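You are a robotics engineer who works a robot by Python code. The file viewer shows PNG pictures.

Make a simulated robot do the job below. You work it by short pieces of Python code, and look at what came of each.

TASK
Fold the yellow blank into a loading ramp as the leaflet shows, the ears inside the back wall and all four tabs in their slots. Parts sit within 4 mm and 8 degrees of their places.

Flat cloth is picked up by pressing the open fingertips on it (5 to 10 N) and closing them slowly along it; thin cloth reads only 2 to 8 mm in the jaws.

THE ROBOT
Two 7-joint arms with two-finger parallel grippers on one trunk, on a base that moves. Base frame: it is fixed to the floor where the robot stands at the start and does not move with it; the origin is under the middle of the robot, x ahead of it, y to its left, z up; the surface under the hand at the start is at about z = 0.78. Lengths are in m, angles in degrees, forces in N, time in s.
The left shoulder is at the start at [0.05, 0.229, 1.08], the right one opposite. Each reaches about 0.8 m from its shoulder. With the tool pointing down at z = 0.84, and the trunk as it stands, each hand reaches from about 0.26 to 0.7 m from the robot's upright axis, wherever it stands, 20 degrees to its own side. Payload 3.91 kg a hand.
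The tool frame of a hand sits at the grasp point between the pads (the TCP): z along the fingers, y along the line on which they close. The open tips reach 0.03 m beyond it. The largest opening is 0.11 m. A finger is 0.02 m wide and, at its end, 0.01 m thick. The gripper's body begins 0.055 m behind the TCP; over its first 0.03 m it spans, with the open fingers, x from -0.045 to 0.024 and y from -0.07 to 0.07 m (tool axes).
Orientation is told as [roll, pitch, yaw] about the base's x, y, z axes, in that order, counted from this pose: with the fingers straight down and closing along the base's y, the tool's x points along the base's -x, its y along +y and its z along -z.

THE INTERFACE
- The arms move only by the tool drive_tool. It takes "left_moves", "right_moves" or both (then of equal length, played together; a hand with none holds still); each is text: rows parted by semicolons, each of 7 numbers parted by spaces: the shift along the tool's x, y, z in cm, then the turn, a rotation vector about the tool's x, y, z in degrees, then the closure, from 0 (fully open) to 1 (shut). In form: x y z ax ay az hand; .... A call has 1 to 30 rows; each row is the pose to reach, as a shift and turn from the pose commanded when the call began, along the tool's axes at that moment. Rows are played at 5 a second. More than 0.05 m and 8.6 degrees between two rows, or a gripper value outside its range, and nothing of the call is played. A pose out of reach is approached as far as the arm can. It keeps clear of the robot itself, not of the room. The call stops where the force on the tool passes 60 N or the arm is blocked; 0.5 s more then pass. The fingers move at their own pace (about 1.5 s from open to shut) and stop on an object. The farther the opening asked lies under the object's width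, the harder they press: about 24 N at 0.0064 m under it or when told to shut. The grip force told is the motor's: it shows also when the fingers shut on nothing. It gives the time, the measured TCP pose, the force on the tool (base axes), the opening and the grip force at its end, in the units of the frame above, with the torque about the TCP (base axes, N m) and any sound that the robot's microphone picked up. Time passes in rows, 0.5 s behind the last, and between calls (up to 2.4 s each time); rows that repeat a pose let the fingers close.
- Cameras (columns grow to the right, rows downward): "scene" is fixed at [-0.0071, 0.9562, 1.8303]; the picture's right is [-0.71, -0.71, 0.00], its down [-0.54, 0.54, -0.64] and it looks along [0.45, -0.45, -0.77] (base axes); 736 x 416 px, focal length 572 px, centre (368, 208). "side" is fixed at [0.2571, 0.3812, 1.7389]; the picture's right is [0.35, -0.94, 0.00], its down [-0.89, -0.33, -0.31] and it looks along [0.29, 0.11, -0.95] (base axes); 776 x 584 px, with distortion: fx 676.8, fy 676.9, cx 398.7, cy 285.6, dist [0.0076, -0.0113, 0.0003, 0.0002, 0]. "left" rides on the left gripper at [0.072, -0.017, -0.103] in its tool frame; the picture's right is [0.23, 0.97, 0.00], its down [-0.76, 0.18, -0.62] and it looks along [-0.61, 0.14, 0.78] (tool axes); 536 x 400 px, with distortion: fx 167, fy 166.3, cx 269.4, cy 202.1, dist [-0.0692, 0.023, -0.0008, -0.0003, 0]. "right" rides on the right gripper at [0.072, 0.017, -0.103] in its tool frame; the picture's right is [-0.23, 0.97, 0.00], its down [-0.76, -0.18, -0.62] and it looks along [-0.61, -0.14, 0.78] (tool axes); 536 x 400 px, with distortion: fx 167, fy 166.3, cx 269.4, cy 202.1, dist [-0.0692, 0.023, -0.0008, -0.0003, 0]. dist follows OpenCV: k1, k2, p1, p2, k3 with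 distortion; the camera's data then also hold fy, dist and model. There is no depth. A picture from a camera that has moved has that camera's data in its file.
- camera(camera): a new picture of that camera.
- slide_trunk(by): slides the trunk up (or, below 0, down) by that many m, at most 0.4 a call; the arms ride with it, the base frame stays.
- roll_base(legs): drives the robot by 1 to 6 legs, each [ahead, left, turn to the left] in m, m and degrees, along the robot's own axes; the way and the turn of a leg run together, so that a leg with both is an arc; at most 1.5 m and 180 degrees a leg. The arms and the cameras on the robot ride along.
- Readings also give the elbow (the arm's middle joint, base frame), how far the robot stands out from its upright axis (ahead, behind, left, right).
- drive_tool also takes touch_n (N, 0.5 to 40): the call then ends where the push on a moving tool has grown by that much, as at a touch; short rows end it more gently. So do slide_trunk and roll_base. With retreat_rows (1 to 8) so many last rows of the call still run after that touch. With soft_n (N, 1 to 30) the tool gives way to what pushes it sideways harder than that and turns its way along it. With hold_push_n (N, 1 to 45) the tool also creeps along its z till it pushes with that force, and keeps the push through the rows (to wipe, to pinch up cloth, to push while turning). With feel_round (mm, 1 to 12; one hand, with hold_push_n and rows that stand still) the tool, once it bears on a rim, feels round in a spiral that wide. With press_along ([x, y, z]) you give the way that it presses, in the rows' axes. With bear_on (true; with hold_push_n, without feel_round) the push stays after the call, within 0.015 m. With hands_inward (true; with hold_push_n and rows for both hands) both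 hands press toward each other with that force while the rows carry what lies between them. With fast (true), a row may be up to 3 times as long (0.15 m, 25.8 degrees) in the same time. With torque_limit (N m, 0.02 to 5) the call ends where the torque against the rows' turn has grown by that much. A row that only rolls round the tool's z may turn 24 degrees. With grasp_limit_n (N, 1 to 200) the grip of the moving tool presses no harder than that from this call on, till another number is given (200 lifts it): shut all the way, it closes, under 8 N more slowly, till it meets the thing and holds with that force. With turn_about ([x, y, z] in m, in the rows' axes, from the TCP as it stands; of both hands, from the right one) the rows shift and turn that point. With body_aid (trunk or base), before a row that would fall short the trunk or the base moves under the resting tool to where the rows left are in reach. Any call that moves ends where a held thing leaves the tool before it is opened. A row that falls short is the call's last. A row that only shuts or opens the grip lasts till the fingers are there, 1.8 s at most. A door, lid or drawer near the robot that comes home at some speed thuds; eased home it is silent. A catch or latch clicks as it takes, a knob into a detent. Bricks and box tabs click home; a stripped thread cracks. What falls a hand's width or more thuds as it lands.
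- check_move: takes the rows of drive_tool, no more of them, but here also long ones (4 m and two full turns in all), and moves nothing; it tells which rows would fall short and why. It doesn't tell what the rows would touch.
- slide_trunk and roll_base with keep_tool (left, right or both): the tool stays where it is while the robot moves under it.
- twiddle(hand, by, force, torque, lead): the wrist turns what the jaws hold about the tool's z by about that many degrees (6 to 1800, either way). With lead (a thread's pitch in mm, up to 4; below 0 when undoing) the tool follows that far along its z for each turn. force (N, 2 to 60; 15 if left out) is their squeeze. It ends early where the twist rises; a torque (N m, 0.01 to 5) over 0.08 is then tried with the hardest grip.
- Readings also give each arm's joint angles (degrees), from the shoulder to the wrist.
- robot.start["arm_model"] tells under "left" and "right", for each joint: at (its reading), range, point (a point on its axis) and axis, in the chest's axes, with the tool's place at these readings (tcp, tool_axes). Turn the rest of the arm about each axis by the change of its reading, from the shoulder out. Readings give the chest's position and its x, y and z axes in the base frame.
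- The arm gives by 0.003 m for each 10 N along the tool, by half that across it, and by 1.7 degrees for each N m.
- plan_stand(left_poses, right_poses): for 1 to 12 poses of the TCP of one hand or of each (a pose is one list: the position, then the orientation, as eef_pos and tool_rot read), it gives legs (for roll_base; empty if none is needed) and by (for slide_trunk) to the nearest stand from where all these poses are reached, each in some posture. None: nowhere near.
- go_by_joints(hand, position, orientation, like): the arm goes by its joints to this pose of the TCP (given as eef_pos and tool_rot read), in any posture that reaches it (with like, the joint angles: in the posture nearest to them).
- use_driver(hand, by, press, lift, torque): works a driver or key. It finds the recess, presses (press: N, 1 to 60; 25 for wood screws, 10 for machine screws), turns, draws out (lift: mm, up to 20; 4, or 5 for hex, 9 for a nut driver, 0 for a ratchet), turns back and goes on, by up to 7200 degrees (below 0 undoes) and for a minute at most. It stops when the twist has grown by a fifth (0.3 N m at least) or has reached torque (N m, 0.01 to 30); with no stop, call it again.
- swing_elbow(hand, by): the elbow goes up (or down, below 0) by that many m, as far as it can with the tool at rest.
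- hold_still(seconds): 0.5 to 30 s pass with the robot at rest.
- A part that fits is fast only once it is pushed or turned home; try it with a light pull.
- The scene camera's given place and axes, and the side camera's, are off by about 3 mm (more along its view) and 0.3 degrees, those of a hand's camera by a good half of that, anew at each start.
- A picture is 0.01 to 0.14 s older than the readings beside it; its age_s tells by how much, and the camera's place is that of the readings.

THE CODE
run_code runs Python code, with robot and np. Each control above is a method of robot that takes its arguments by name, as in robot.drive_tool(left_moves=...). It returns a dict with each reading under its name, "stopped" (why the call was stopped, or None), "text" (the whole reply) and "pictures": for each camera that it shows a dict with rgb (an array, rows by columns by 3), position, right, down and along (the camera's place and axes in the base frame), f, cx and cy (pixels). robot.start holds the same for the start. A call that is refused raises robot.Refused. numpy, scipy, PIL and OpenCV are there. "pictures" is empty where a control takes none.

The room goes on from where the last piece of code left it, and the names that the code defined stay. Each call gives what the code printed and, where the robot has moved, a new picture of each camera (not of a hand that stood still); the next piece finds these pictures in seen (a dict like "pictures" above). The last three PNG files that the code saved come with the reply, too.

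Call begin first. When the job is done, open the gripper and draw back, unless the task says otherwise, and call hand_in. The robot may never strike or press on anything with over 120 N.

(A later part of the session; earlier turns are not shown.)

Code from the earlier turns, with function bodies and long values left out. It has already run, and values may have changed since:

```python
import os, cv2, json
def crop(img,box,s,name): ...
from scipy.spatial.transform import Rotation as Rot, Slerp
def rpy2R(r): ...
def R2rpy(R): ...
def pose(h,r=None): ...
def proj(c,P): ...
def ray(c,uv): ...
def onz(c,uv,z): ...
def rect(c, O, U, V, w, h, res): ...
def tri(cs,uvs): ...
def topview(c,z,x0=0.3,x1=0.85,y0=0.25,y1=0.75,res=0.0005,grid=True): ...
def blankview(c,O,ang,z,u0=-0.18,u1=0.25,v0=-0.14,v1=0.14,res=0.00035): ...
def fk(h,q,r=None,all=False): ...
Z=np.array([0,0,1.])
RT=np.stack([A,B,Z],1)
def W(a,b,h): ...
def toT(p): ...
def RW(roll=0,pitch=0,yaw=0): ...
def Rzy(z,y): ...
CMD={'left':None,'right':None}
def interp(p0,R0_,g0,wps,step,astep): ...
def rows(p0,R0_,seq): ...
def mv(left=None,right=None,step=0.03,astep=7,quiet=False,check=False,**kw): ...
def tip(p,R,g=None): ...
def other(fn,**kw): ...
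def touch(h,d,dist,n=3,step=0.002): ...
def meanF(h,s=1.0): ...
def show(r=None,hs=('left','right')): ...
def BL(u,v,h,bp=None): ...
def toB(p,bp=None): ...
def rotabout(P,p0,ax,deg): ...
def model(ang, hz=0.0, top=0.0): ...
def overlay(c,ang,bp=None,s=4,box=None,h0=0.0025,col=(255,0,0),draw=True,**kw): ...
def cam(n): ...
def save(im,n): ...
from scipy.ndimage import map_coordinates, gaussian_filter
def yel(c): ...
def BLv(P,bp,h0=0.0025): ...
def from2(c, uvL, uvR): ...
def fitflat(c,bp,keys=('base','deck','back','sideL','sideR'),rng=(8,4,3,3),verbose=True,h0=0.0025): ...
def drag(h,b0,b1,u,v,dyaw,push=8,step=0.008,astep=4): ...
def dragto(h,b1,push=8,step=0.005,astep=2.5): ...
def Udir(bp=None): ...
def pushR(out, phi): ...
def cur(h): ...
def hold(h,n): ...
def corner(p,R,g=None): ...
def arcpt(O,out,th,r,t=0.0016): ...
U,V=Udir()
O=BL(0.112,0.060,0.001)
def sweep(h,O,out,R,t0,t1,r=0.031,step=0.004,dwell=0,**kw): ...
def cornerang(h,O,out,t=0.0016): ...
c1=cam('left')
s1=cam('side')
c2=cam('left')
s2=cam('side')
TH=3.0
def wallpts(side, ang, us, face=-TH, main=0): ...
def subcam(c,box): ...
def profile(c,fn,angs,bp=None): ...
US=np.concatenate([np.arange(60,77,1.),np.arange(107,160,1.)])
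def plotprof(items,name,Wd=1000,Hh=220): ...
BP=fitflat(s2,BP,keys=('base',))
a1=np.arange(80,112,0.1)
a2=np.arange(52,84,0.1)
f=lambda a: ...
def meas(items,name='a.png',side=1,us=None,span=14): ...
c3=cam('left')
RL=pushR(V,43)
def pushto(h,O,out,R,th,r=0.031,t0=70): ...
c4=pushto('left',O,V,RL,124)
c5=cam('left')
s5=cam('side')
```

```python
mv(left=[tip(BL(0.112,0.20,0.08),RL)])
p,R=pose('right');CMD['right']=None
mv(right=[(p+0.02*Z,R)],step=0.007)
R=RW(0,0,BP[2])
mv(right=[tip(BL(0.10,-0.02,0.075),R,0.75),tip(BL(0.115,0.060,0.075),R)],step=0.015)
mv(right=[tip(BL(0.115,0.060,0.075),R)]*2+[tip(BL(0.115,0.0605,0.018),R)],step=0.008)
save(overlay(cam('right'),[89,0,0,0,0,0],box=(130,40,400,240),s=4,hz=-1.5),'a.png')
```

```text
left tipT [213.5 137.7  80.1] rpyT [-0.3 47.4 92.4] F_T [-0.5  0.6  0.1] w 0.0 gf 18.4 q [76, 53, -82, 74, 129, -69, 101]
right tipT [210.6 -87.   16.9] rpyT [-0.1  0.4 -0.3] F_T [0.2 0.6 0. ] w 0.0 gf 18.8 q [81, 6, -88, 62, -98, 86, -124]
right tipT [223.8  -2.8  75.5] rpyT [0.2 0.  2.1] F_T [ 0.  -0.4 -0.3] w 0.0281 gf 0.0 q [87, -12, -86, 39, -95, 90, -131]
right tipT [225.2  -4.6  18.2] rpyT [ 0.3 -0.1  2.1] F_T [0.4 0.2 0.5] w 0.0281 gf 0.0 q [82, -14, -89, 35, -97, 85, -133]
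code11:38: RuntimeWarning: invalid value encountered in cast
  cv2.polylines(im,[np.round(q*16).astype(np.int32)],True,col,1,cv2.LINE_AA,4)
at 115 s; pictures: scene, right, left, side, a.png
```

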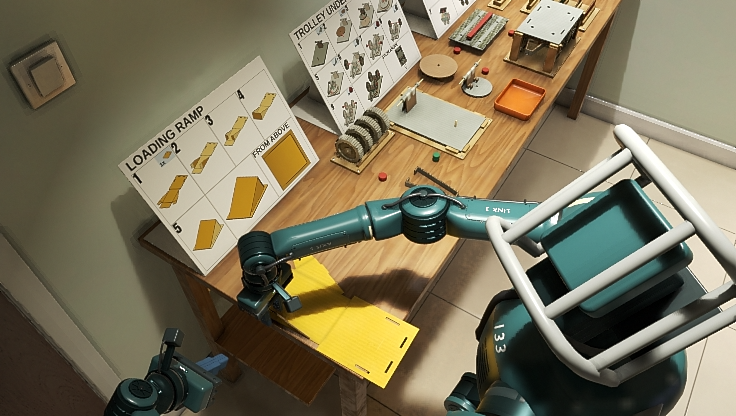

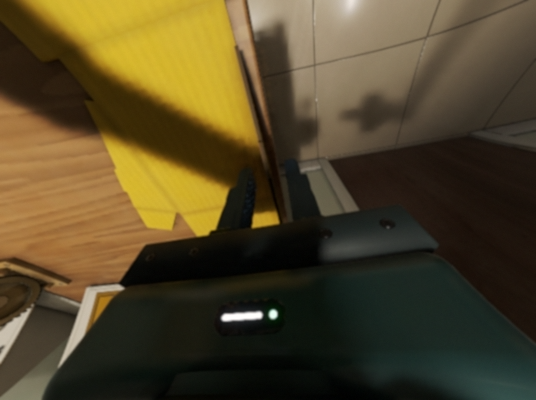

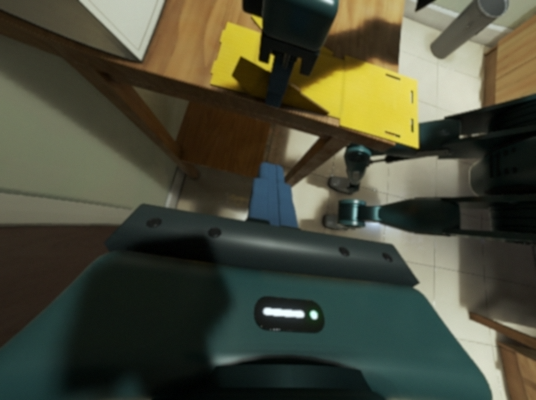

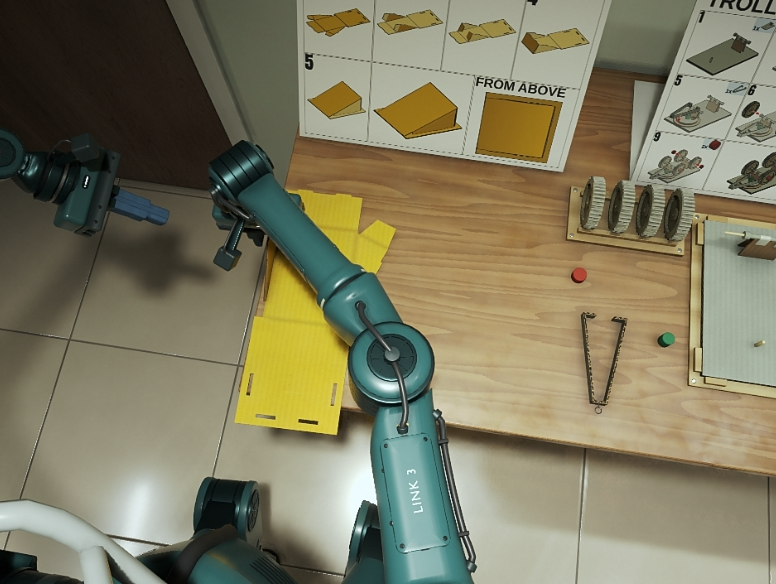

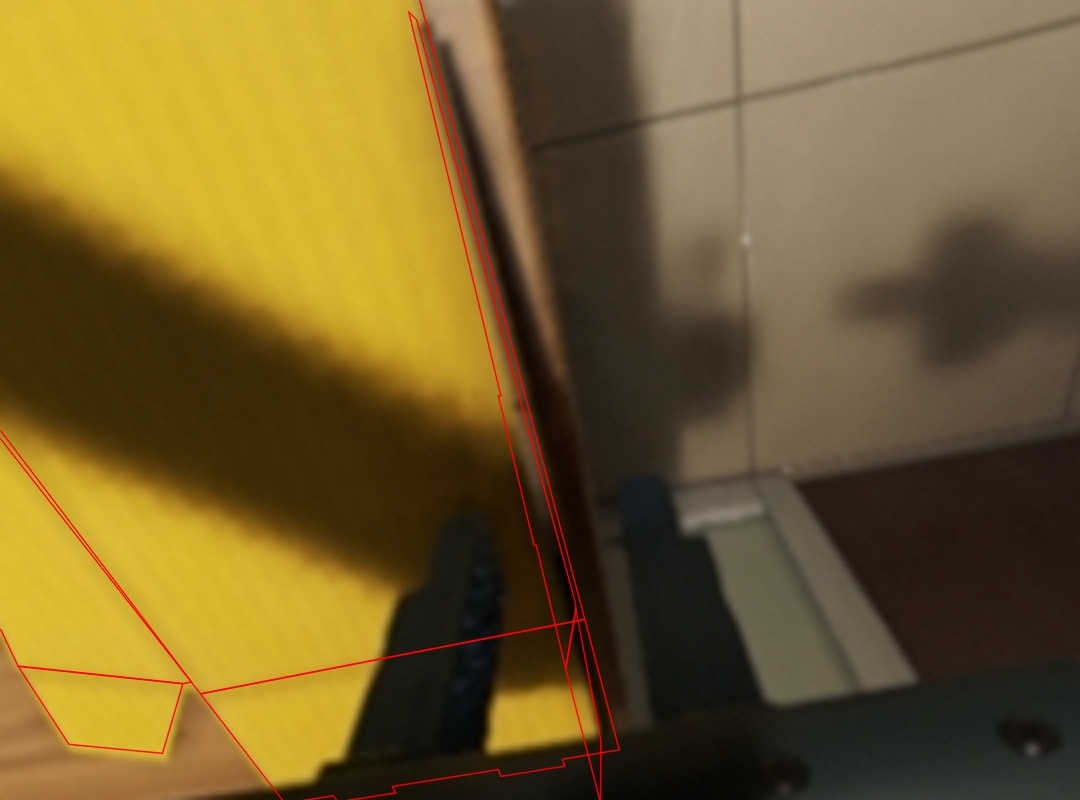

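```python
p,R=cur('right')
mv(right=[(p,R,1.0)]*3,grasp_limit_n=10);print(meanF('right'));show(None,['right'])
def carry(h,bps,dz=0.0,step=0.012,astep=5,**kw):
    # bps: poses of the blank; between them its middle goes straight
    global BP
    p,R=cur(h);q=toB(p);Rl=(RT@Rot.from_euler('z',BP[2],degrees=True).as_matrix()).T@R
    w=[];b0=BP;cu=0.027
    for b1 in bps:
        c0=toT(BL(cu,0,0,b0));c1=toT(BL(cu,0,0,b1));n=int(np.ceil(max(abs(b1[2]-b0[2])/astep,np.linalg.norm(c1-c0)/step,1)))
        for t in np.linspace(0,1,n+1)[1:]:
            th=b0[2]+(b1[2]-b0[2])*t;cc=c0+(c1-c0)*t;b=[cc[0]-cu*np.cos(np.radians(th)),cc[1]-cu*np.sin(np.radians(th)),th]
            w.append((BL(q[0],q[1],q[2]+dz,b),RT@Rot.from_euler('z',th,degrees=True).as_matrix()@Rl))
        b0=b1
    r=mv(**{h:w},**kw)
    if not kw.get('check'): BP=list(bps[-1])
    return r
def cen(a,b,th): return [a-0.027*np.cos(np.radians(th)),b-0.027*np.sin(np.radians(th)),th]
path=[cen(0.16,-0.16,0),cen(0.17,-0.17,-90),cen(0.18,-0.16,-180),[0.215,-0.063,-180]]
carry('right',path,check=True)
carry('right',path[:2],dz=0.0005)
save(overlay(cam('side'),[89,0,0,0,0,0],hz=-1.5,s=3),'a.png')
```

```text
right tipT [225.2  -4.6  18.1] rpyT [ 0.3 -0.1  2.1] F_T [ 0.1 -0.8  0.9] w 0.0028 gf 10.0 q [82, -14, -89, 35, -97, 85, -133]
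[-0.53   -0.0954  1.    ]
right tipT [225.2  -4.7  18.1] rpyT [ 0.2 -0.1  2.1] F_T [-0.5 -0.1  1. ] w 0.0028 gf 9.7 q [82, -14, -89, 35, -97, 85, -133]
right hand would fall short: row 23, 24, 25, 26, 27 (row 23: joint 7 at its end (1 is at the shoulder); short by 0.006 m and 117.0 degrees; another posture of the arm reaches the last pose; with body_aid the robot looks for a place from which the rows are in reach)
right tipT [ 228.8 -258.2   17.9] rpyT [  0.4  -0.3 -89.8] F_T [-0.   0.4  0. ] w 0.0028 gf 9.9 q [80, 30, -85, 73, -99, 87, -47]
at 124 s; pictures: scene, right, side, a.png
```

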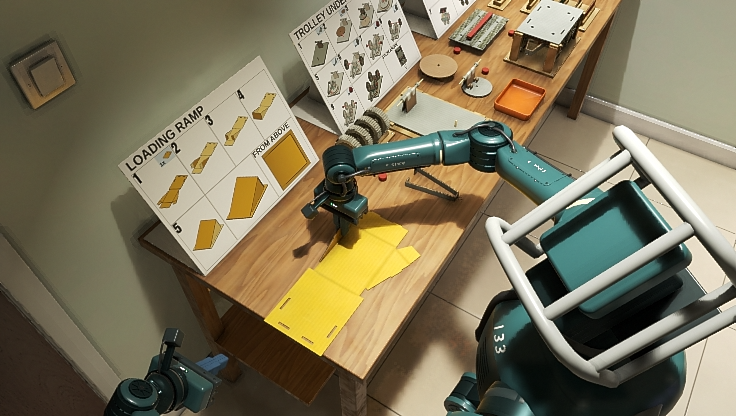

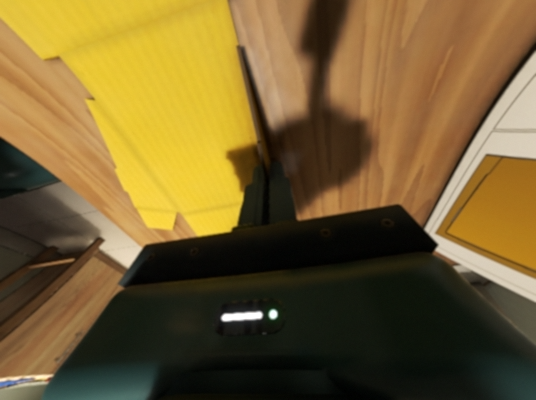

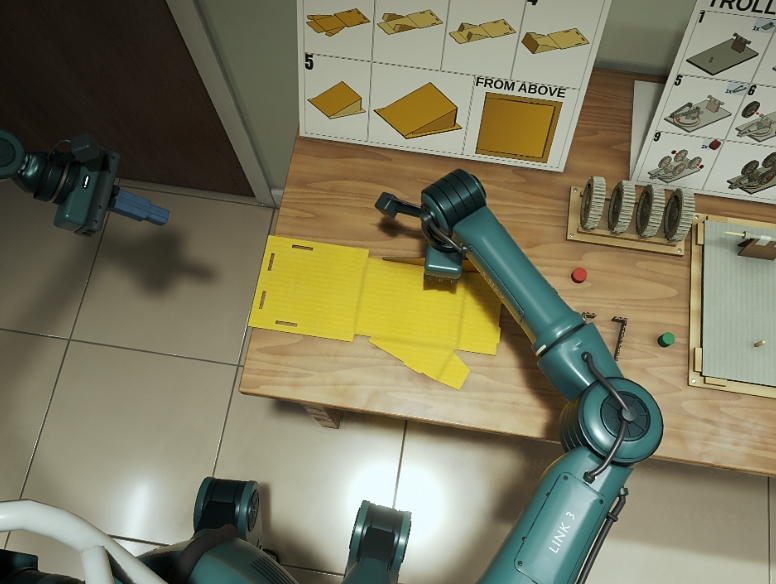

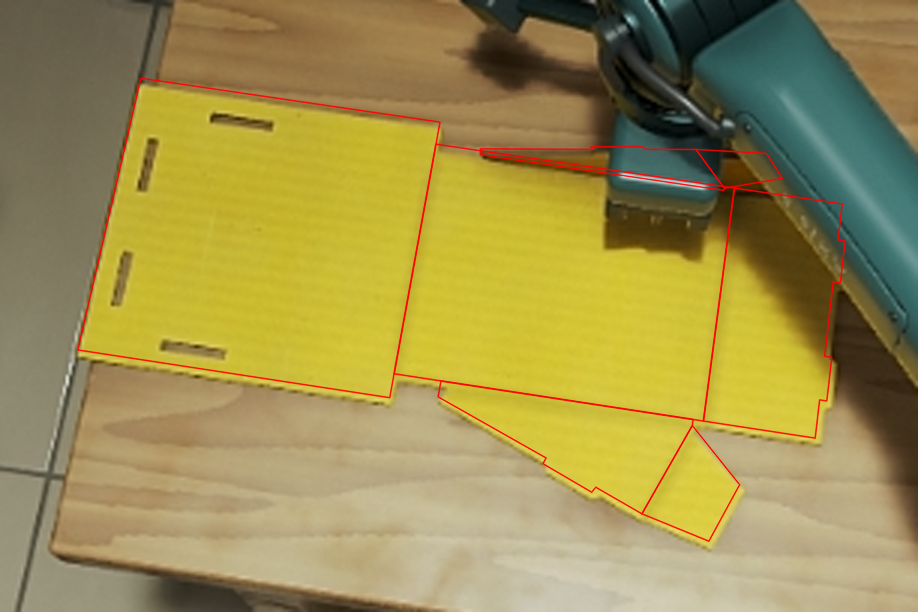

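```python
BP=fitflat(seen['side'],BP,keys=('base','sideR'))
carry('right',path[2:3]);carry('right',path[3:])
p,R=cur('right')
mv(right=[(p,R,0.75)]*3+[(p+0.06*Z,R)],step=0.01)
mv(right=[tip(W(0.10,-0.28,0.12),RW(0,0,-90))]);mv(right=[tip(W(0.08,-0.28,0.12),RW(0,0,0),1.0)])
c=cam('side');BP=fitflat(c,BP,keys=('base','back','sideR','deck'));print(fitflat(cam('scene'),BP,keys=('base','back','sideR','deck')))
save(overlay(c,[89,0,0,0,0,0],hz=-1.5,s=3),'a.png')
meas([(c,89,'side'),(cam('scene'),89,'scene'),(cam('right'),89,'right')],'b.png')
```

```text
fit [ 166.8 -143.1  -89.7] n 161 / 161 med res 0.17 bias 1.01
right tipT [  91.9 -220.    19.4] rpyT [  0.5  -0.1 179.9] F_T [-0.3  0.2 -0.3] w 0.0028 gf 9.8 q [72, 39, -81, 109, -104, 93, 68]
right tipT [  97.9 -121.5   19.1] rpyT [  0.6  -0.2 179.9] F_T [0.6 0.1 0.4] w 0.0028 gf 9.8 q [73, 21, -82, 98, -105, 94, 75]
right tipT [ 100.7 -123.2   78.8] rpyT [  0.6   0.  179.6] F_T [ 0.4  0.3 -0.6] w 0.0277 gf 0.1 q [78, 21, -78, 100, -100, 100, 77]
right tipT [  96.8 -279.9  119. ] rpyT [  0.1   0.1 -89.9] F_T [-0.1  0.  -0.6] w 0.0277 gf 0.0 q [82, 48, -73, 111, -92, 101, -29]
right tipT [  82.7 -281.2  121.9] rpyT [0.  0.  0.1] F_T [ 0.3 -0.4 -0.7] w 0.0 gf 0.0 q [83, 50, -75, 114, -90, 101, -116]
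fit [ 210.5  -60.4 -180.5] n 207 / 208 med res 0.28 bias 1.3
fit [ 209.2  -62.1 -179.8] n 135 / 208 med res 0.41 bias 2.26
[0.20920874397463696, -0.0621193010957841, -179.76394228969238]
at 139 s; pictures: scene, right, side, a.png, b.png
```

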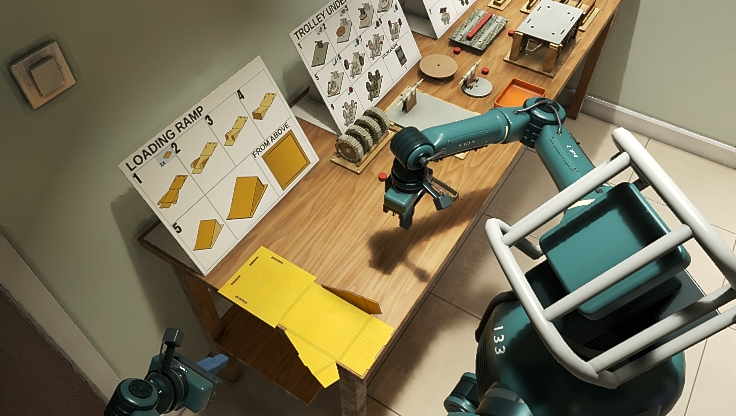

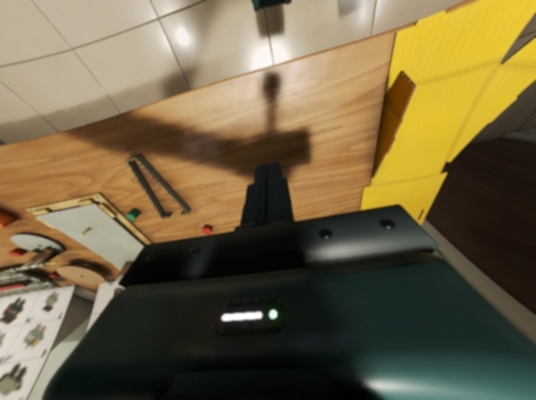

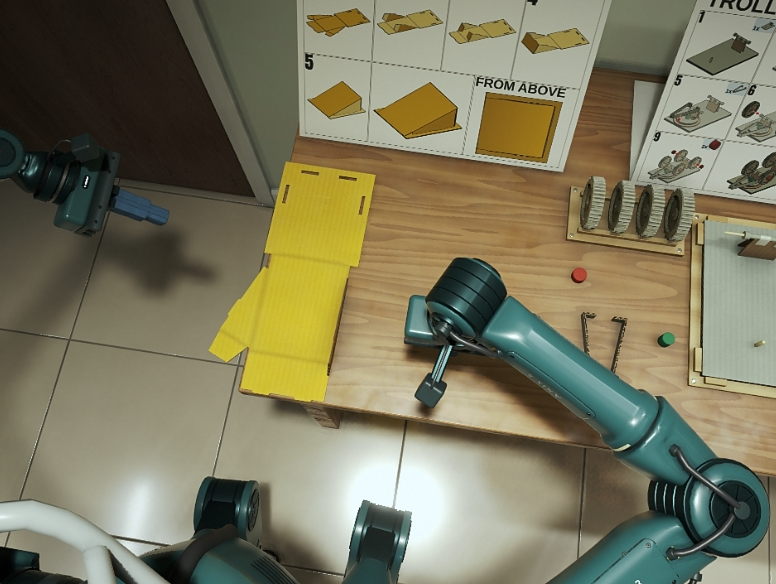

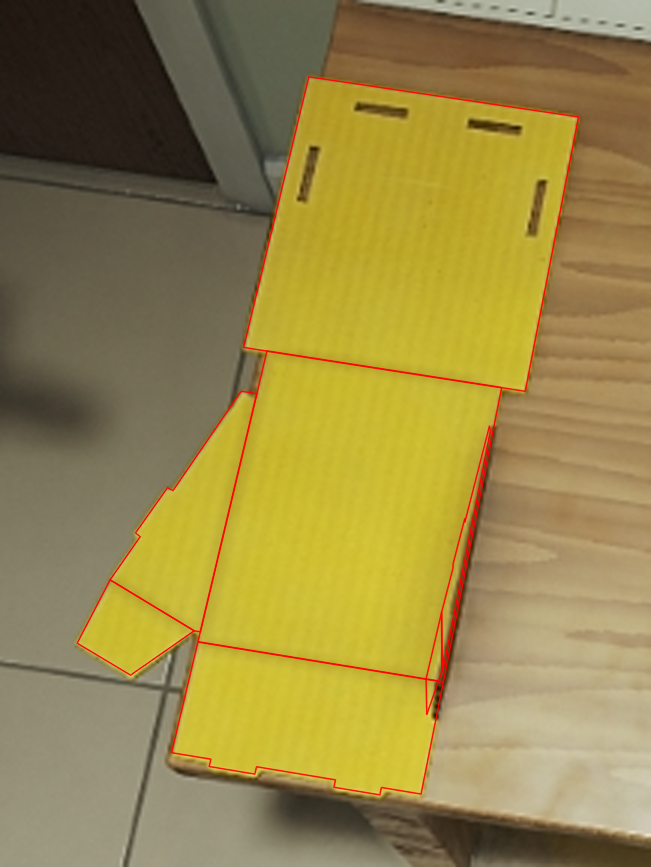

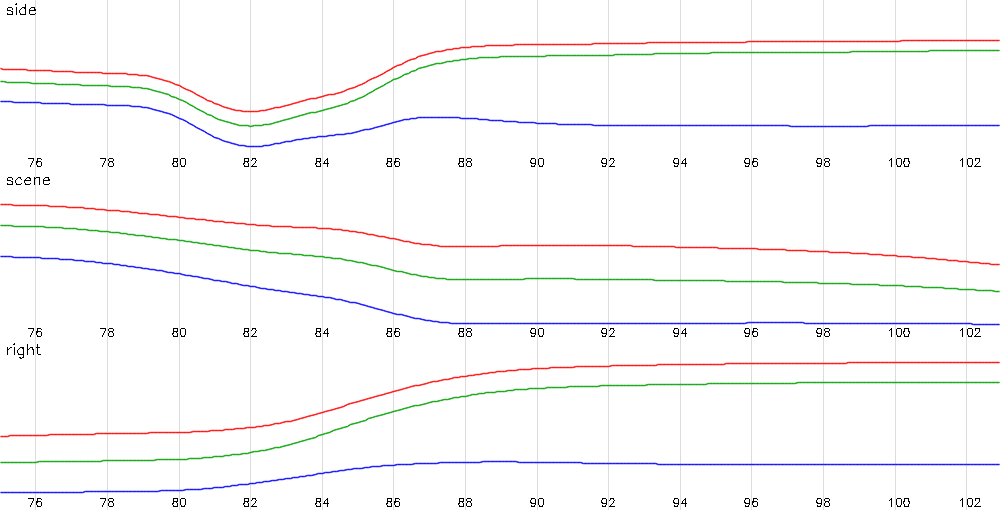

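```python
R=RW(0,0,0)
mv(right=[tip(BL(0.10,0.025,0.10),R,1.0),tip(BL(0.10,0.025,0.008),R,1.0)],step=0.015,grasp_limit_n=10)
hold('right',12)
U,V=Udir();out=-V;O=BL(0.112,-0.060,0.001);RL=pushR(out,35)
mv(left=[corner(O+out*0.12+Z*0.05,RL),corner(O+out*0.10-Z*0.03,RL),corner(O+out*0.05-Z*0.03,RL),corner(O+out*0.032-Z*0.02,RL)],step=0.012)
sweep('left',O,out,RL,-25,70);
RL=pushR(out,43)
c4=pushto('left',O,out,RL,118,t0=65)
mv(left=[corner(arcpt(O,out,70,0.031)+out*0.01+Z*0.005,RL)],step=0.006)
c5=cam('left');s5=cam('side');BP=fitflat(s5,BP,keys=('base',))
meas([(c4,116,'hand pushed'),(c5,84,'hand free'),(s5,84,'side free'),(cam('right'),84,'right free')],side=-1)
```

```text
right tipT [110.5 -83.6   7. ] rpyT [-0.1  0.1 -0. ] F_T [ 0.6 -0.8  0.1] w 0.0 gf 0.1 q [76, 14, -86, 91, -104, 90, -104]
right tipT [109.7 -85.3   3.3] rpyT [ 0.  -0.2 -0.2] F_T [ 1.2 -1.2 10.4] w 0.0 gf 0.0 q [76, 14, -87, 91, -104, 90, -104]
left tipT [ 98.9  37.  -25.5] rpyT [ 0.4 54.9 89.7] F_T [ 0.4 -0.5  0.4] w 0.0 gf 18.8 q [61, 56, -89, 96, 131, -43, 96]
left tipT [99.5 19.4 20.1] rpyT [-0.3 55.1 89.4] F_T [-0.1  1.8 -1.7] w 0.0 gf 18.8 q [66, 58, -88, 102, 128, -43, 105]
F [0.3191 1.0574 3.    ] corner (np.float64(115.69555297228007), np.float64(0.029962046339736648))
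left tipT [99.3 30.5 26.1] rpyT [-0.3 47.2 89.6] F_T [ 0.3 -0.2  0.5] w 0.0 gf 18.4 q [73, 58, -93, 105, 119, -45, 117]
fit [ 210.6  -60.4 -180.4] n 144 / 144 med res 0.22 bias 1.31
at 162 s; pictures: scene, right, left, side, a.png
```

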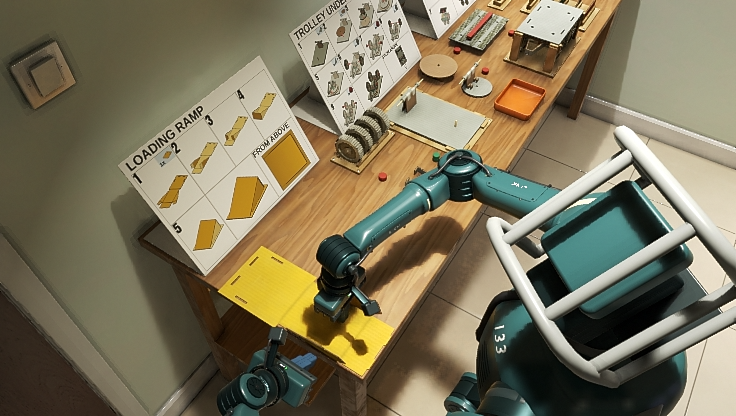

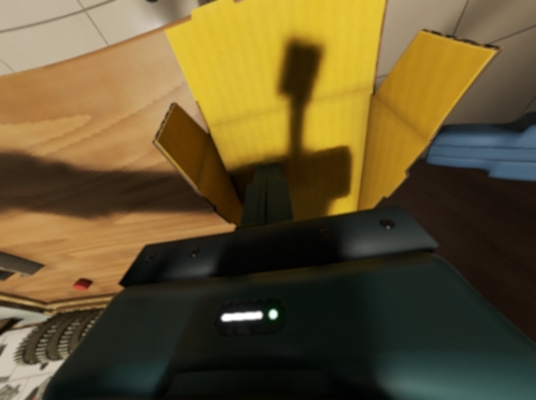

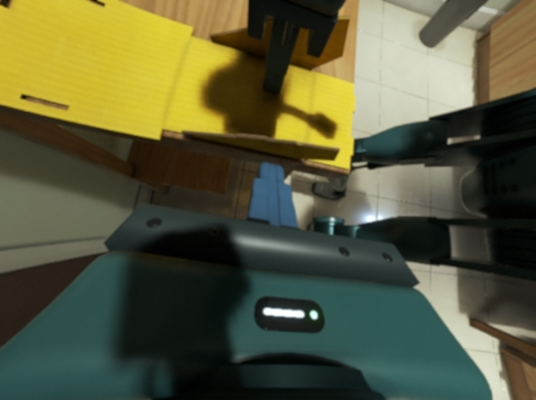

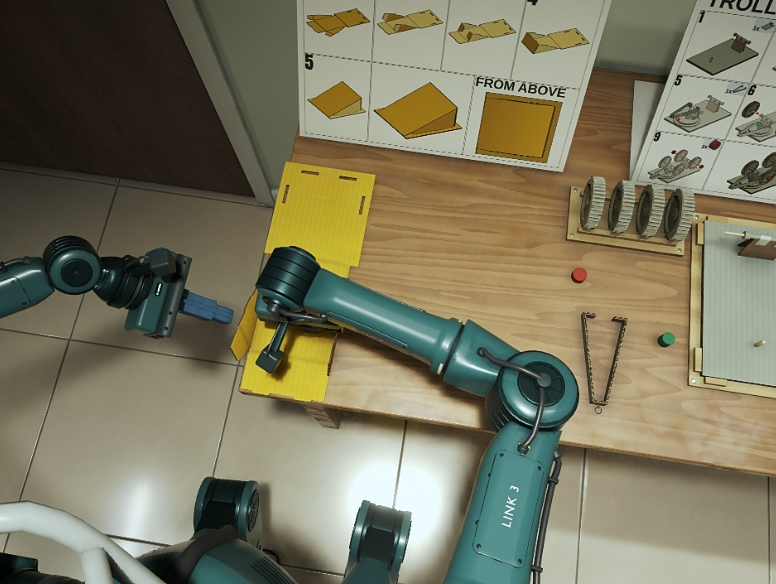

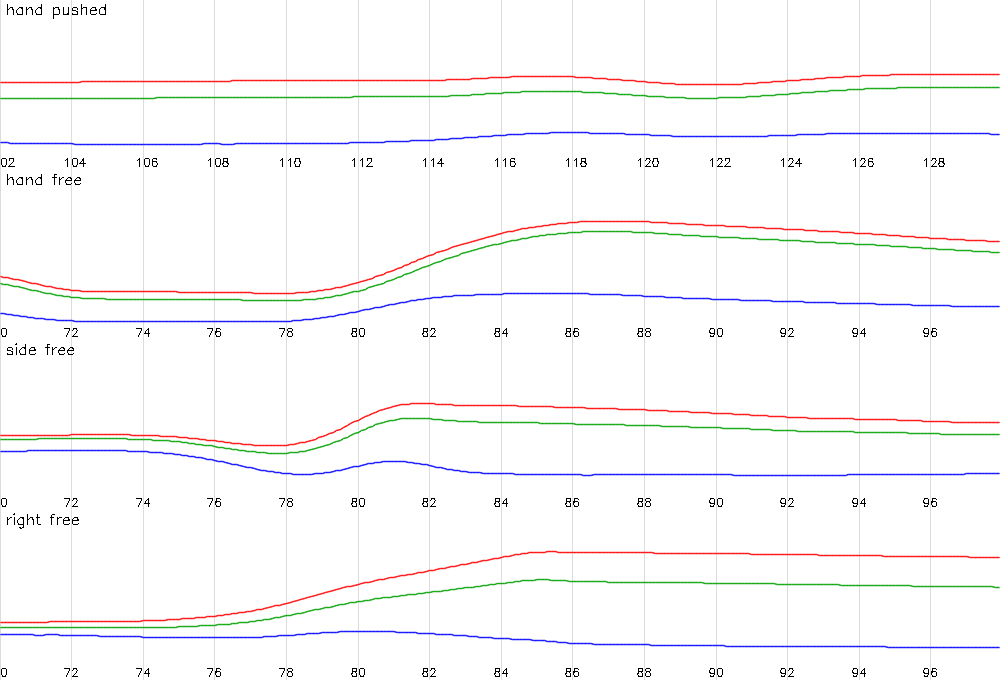

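```python
c4=pushto('left',O,out,RL,126,t0=70)
mv(left=[corner(arcpt(O,out,70,0.031)+out*0.01+Z*0.005,RL)],step=0.006)
c5=cam('left');s5=cam('side');BP=fitflat(s5,BP,keys=('base',))
meas([(c4,122,'hand pushed'),(c5,88,'hand free'),(s5,88,'side free'),(cam('right'),88,'right free')],side=-1)
save(overlay(cam('right'),[87,88,0,0,0,0],box=(130,0,530,240),s=3,hz=-1.5,top=-1.5),'b.png')
```

```text
F [-1.3487  0.8894  1.9   ] corner (np.float64(123.2294473917263), np.float64(0.031156927044724846))
left tipT [98.7 28.2 25.9] rpyT [-0.3 47.2 89.5] F_T [ 0.1 -0.4  0.2] w 0.0 gf 18.5 q [75, 58, -95, 106, 120, -44, 117]
fit [ 210.6  -60.4 -180.4] n 144 / 144 med res 0.21 bias 1.31
at 169 s; pictures: scene, side, a.png, b.png
```

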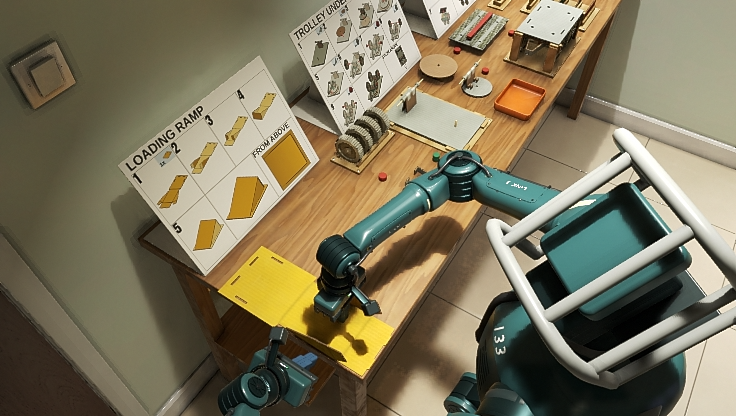

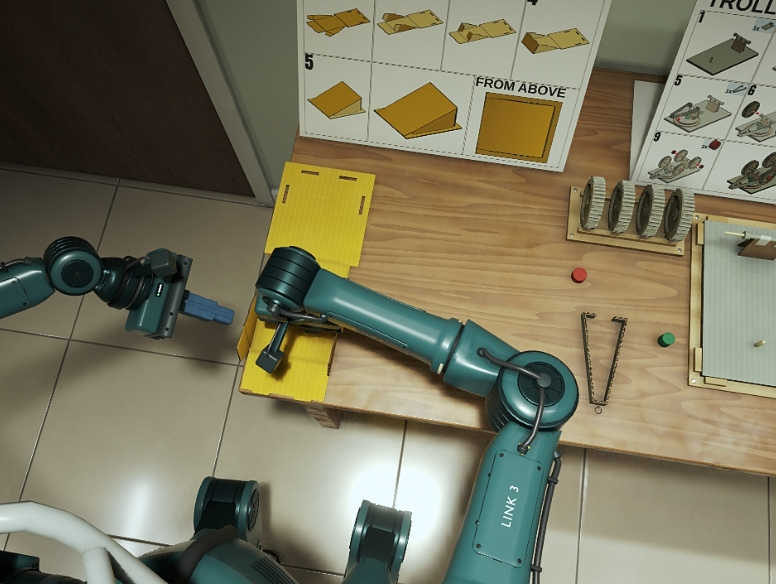

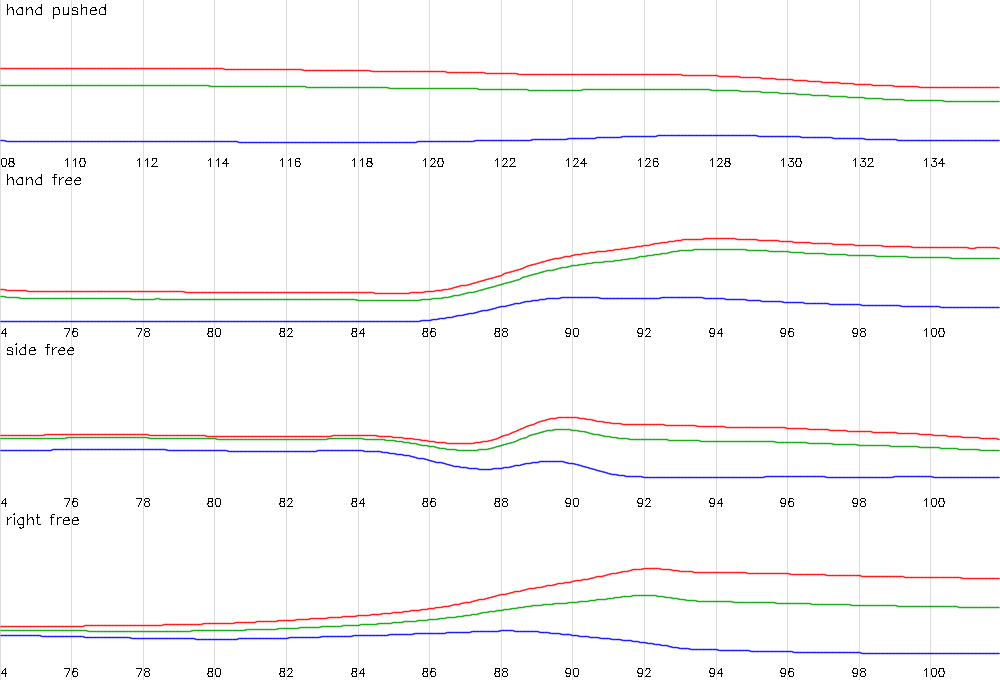

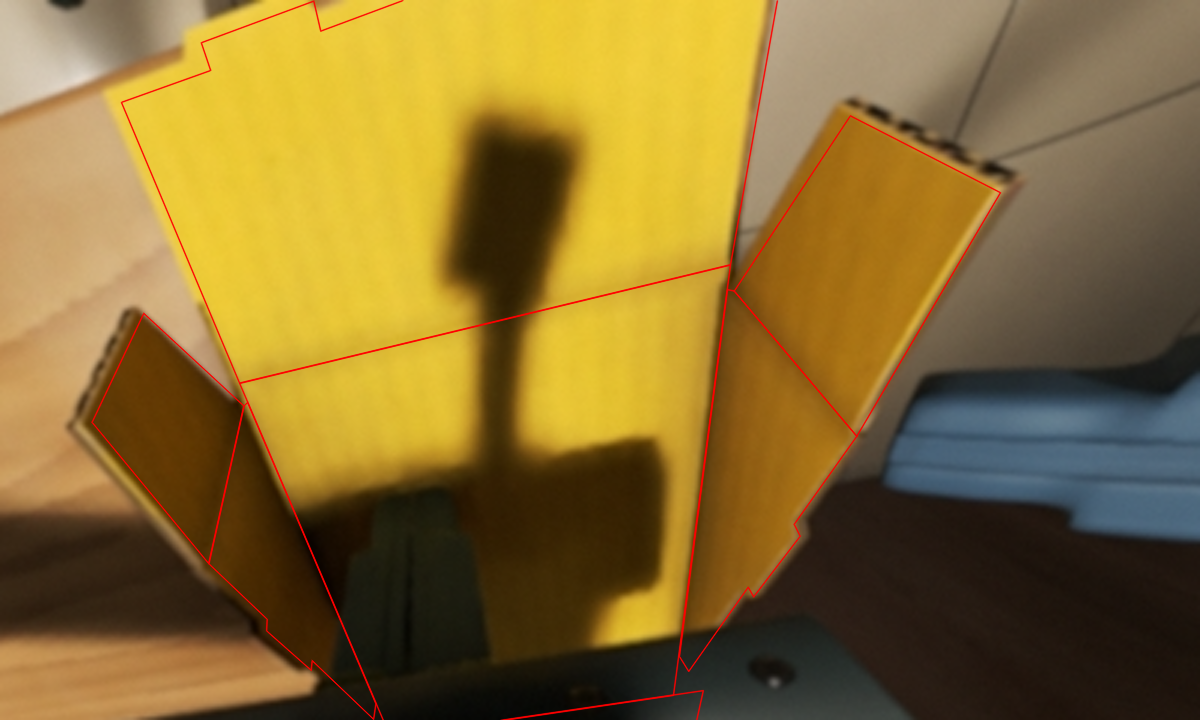

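```python
mv(left=[tip(W(0.08,0.18,0.10),RL)],quiet=True)
p,R=pose('right');CMD['right']=None
mv(right=[(p+0.025*Z,R)],step=0.008,quiet=True)
mv(right=[tip(BL(0.08,0.012,0.08),RW(0,0,0)),tip(BL(0.06,0.012,0.08),RW(0,0,-90))],quiet=True)
CAMT={'left':np.array([0.072,-0.017,-0.103]),'right':np.array([0.072,0.017,-0.103])}
def camat(h,p,R,g=None): return (p-R@CAMT[h],R,g)
R=RW(0,0,BP[2]+90)
mv(right=[camat('right',BL(0.06,-0.060,0.155),R)]*3,step=0.012);vR=cam('right')
mv(right=[camat('right',BL(0.06,-0.060,0.215),R),camat('right',BL(0.06,0.060,0.215),R)]+[camat('right',BL(0.06,0.060,0.155),R)]*3,step=0.015);vL=cam('right')
def strip(c,v0,h,u0=-0.17,u1=0.22,dv=0.02,res=0.00033,resv=0.0001,bp=None):
    U,V=Udir(bp);u,v=np.meshgrid(np.arange(u0,u1,res),np.arange(v0+dv,v0-dv,-resv))
    P=BL(0,0,h,bp)+u[...,None]*U+v[...,None]*V
    uv=proj(c,P.reshape(-1,3)).reshape(u.shape+(2,)).astype(np.float32)
    im=cv2.remap(c['rgb'],uv[...,0],uv[...,1],cv2.INTER_CUBIC).copy()
    for k in np.arange(-dv+0.005,dv,0.005):
        j=int(round((dv-k)/resv));cv2.putText(im,'%d'%round((v0+k)*1000),(2,j+4),0,0.4,(0,0,255),1)
        for x in range(30,im.shape[1],50): cv2.line(im,(x,j),(x+4,j),(255,0,0) if abs(k)<1e-6 else (0,0,255),1)
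    return im
print(toB(vR['position']),toB(vL['position']))
save(np.vstack([strip(vR,-0.06,0.0025),strip(vL,0.06,0.0025)]),'a.png')
save(np.vstack([vR['rgb'][:220],vL['rgb'][:220]]).repeat(2,0).repeat(2,1),'b.png')
```

```text
right tipT [133. -73.  20.] rpyT [ -0.2   0.3 -90.5] F_T [-0.4 -0.  -0.8] w 0.0 gf 0.0 q [74, 11, -81, 84, -106, 93, -19]
right tipT [ 133.7 -191.8   22.5] rpyT [  0.    0.  -90.4] F_T [0.  0.  0.3] w 0.0 gf 0.0 q [73, 31, -79, 97, -105, 93, -25]
[ 0.0601 -0.06    0.1544] [0.0606 0.0589 0.155 ]
at 181 s; pictures: scene, right, left, side, a.png, b.png
```

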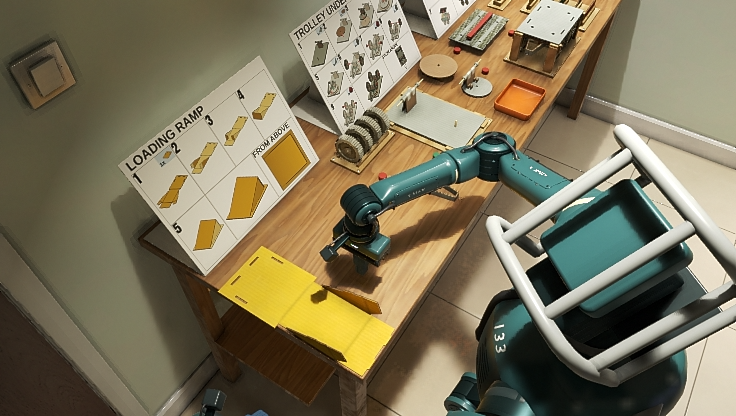

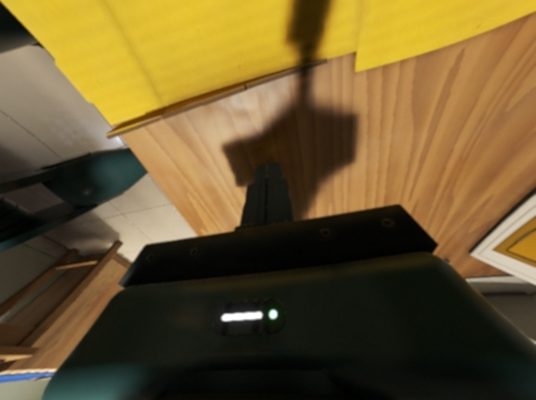

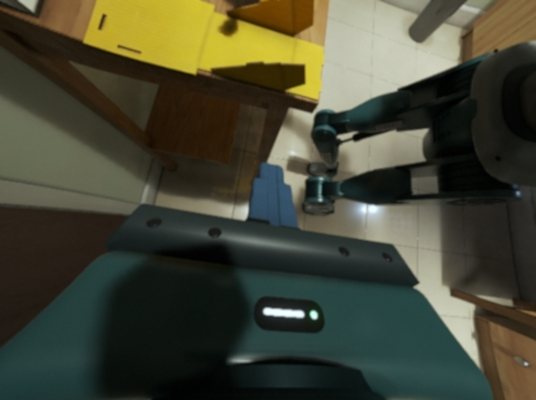

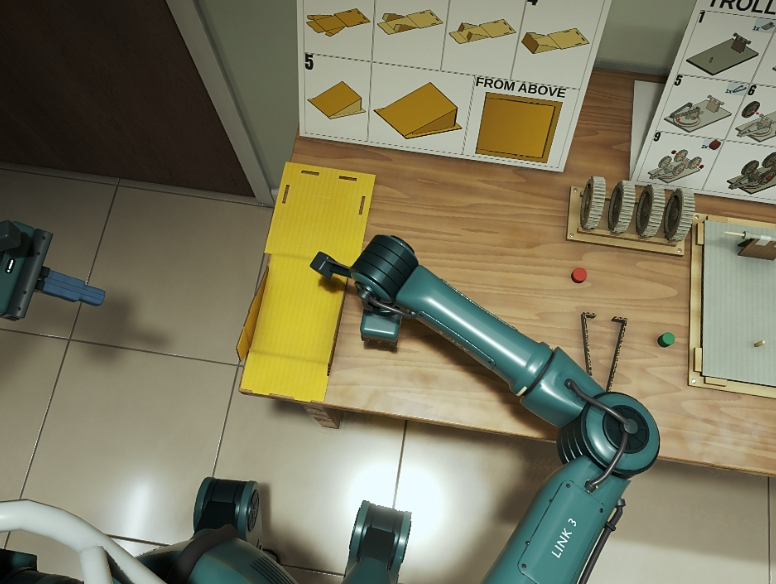

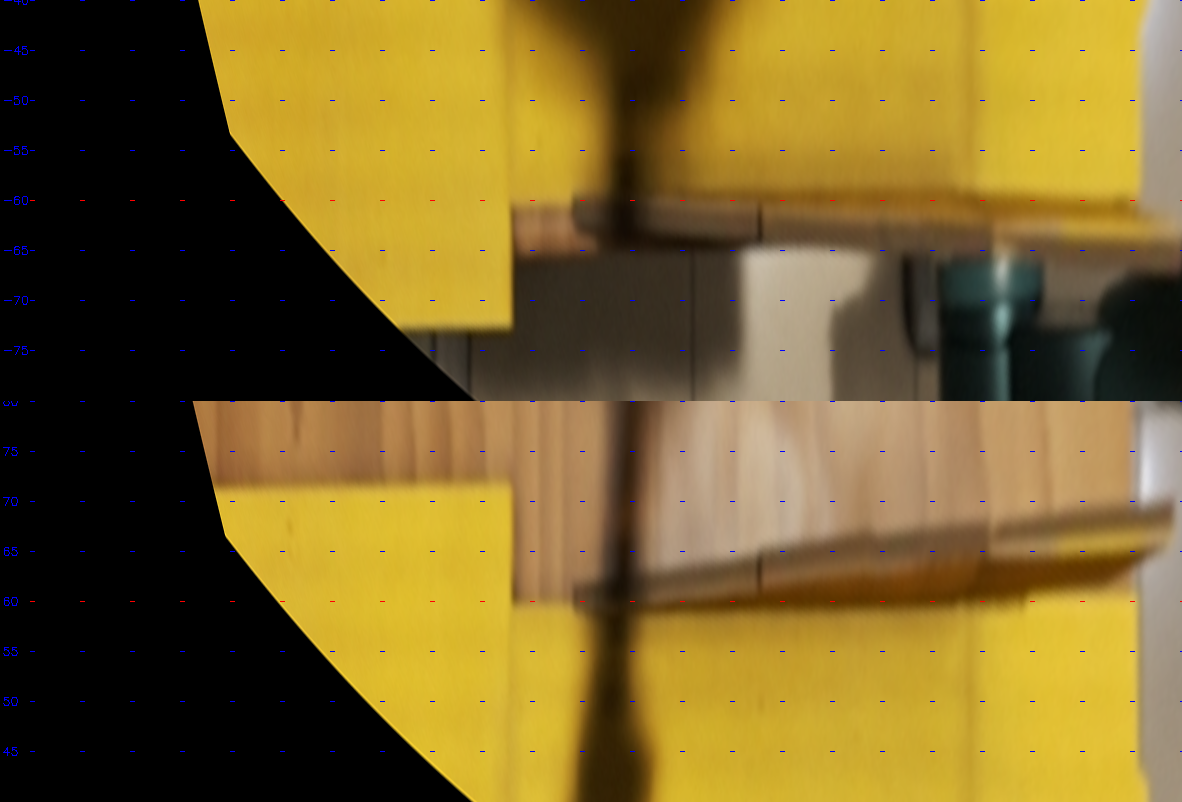

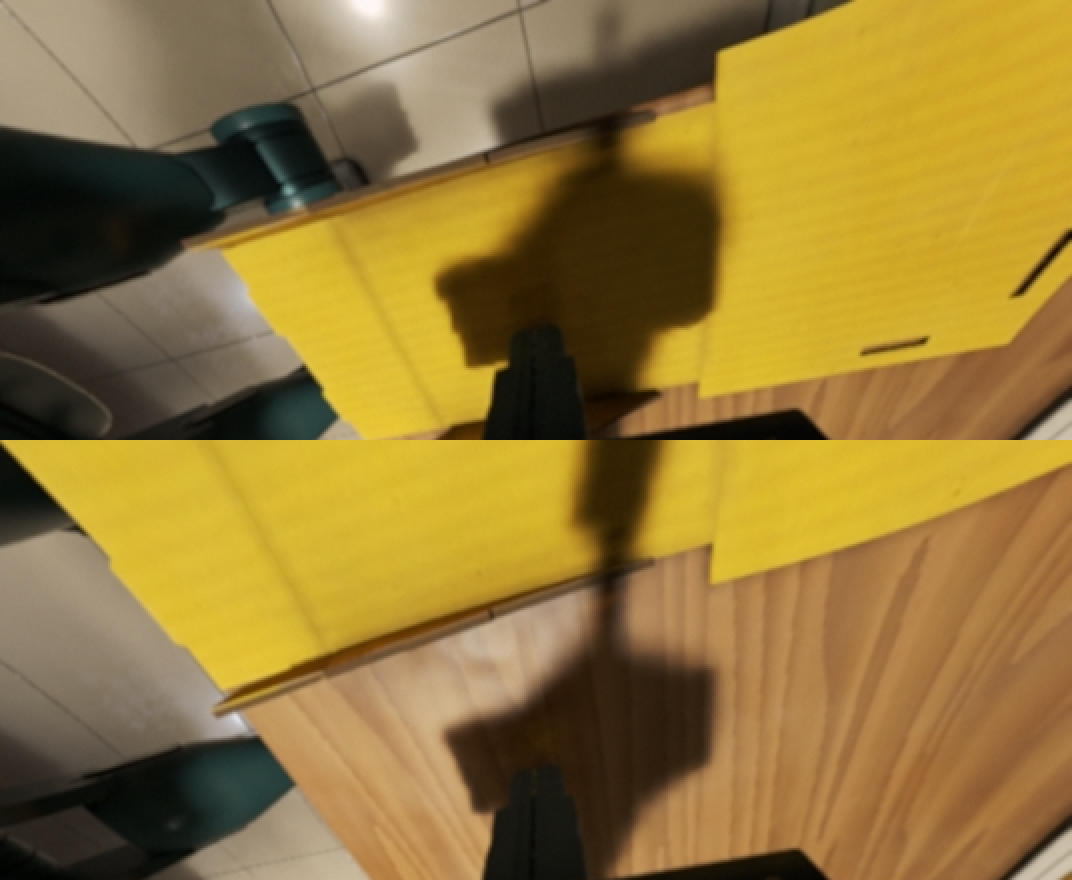

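```python
R=RW(0,0,0)
mv(right=[tip(BL(0.08,0.13,0.09),RW(0,0,-90)),tip(BL(0.10,0.025,0.09),R,1.0),tip(BL(0.10,0.025,0.008),R,1.0)],step=0.015,quiet=True)
hold('right',12)
mv(left=[corner(arcpt(O,out,70,0.031)+out*0.04+Z*0.005,RL),corner(arcpt(O,out,70,0.031)+out*0.01+Z*0.005,RL)],step=0.015)
s0=cam('side');r0=cam('right')
c4=pushto('left',O,out,RL,127.5,t0=70)
mv(left=[corner(arcpt(O,out,70,0.031)+out*0.01+Z*0.005,RL)],step=0.006)
s5=cam('side');r5=cam('right');print(fitflat(s5,BP,keys=('base',)))
def shift(c0,c1,side,a0,us=None,span=7):
    an=np.arange(a0-span,a0+span,0.1);f=lambda a:wallpts(side,a,US if us is None else us,-TH/2)
    p0=profile(c0,f,an)[1]
    an2=np.arange(a0-span-6,a0+span+6,0.1);p1=profile(c1,f,an2)[1]
    p1=p1*p0.mean((0,1))/p1[60:60+len(an)].mean((0,1))
    e=[np.abs(np.diff(p1[k:k+len(an)].mean(1),axis=0)-np.diff(p0.mean(1),axis=0)).mean() for k in range(120)]
    return round((np.argmin(e)-60)*0.1,1)
print('change',shift(s0,s5,-1,89),shift(r0,r5,-1,89,us=np.arange(110,158.)))
meas([(s0,88,'side before'),(s5,88,'side after'),(r0,88,'right before'),(r5,88,'right after')],side=-1)
```

```text
right tipT [110.  -84.8   2.8] rpyT [-0.3 -0.1 -0. ] F_T [-2.7 -3.1 10.9] w 0.0 gf 0.1 q [75, 14, -86, 90, -105, 90, -105]
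left tipT [99.5 30.4 26.2] rpyT [-0.3 46.9 89.5] F_T [ 0.3 -0.5  0.4] w 0.0 gf 19.0 q [75, 58, -95, 106, 120, -45, 117]
F [1.3389 1.0523 1.5   ] corner (np.float64(127.54464711845529), np.float64(0.029025688755751147))
left tipT [99.2 30.9 26.5] rpyT [-0.3 47.  89.5] F_T [-0.2 -0.2 -0.3] w 0.0 gf 18.9 q [74, 58, -93, 106, 119, -45, 117]
fit [ 210.5  -60.3 -180.4] n 144 / 144 med res 0.22 bias 1.29
[0.2105448404754506, -0.06031211476927482, -180.40419489771102]
change 4.6 4.2
at 198 s; pictures: scene, right, left, side, a.png
```

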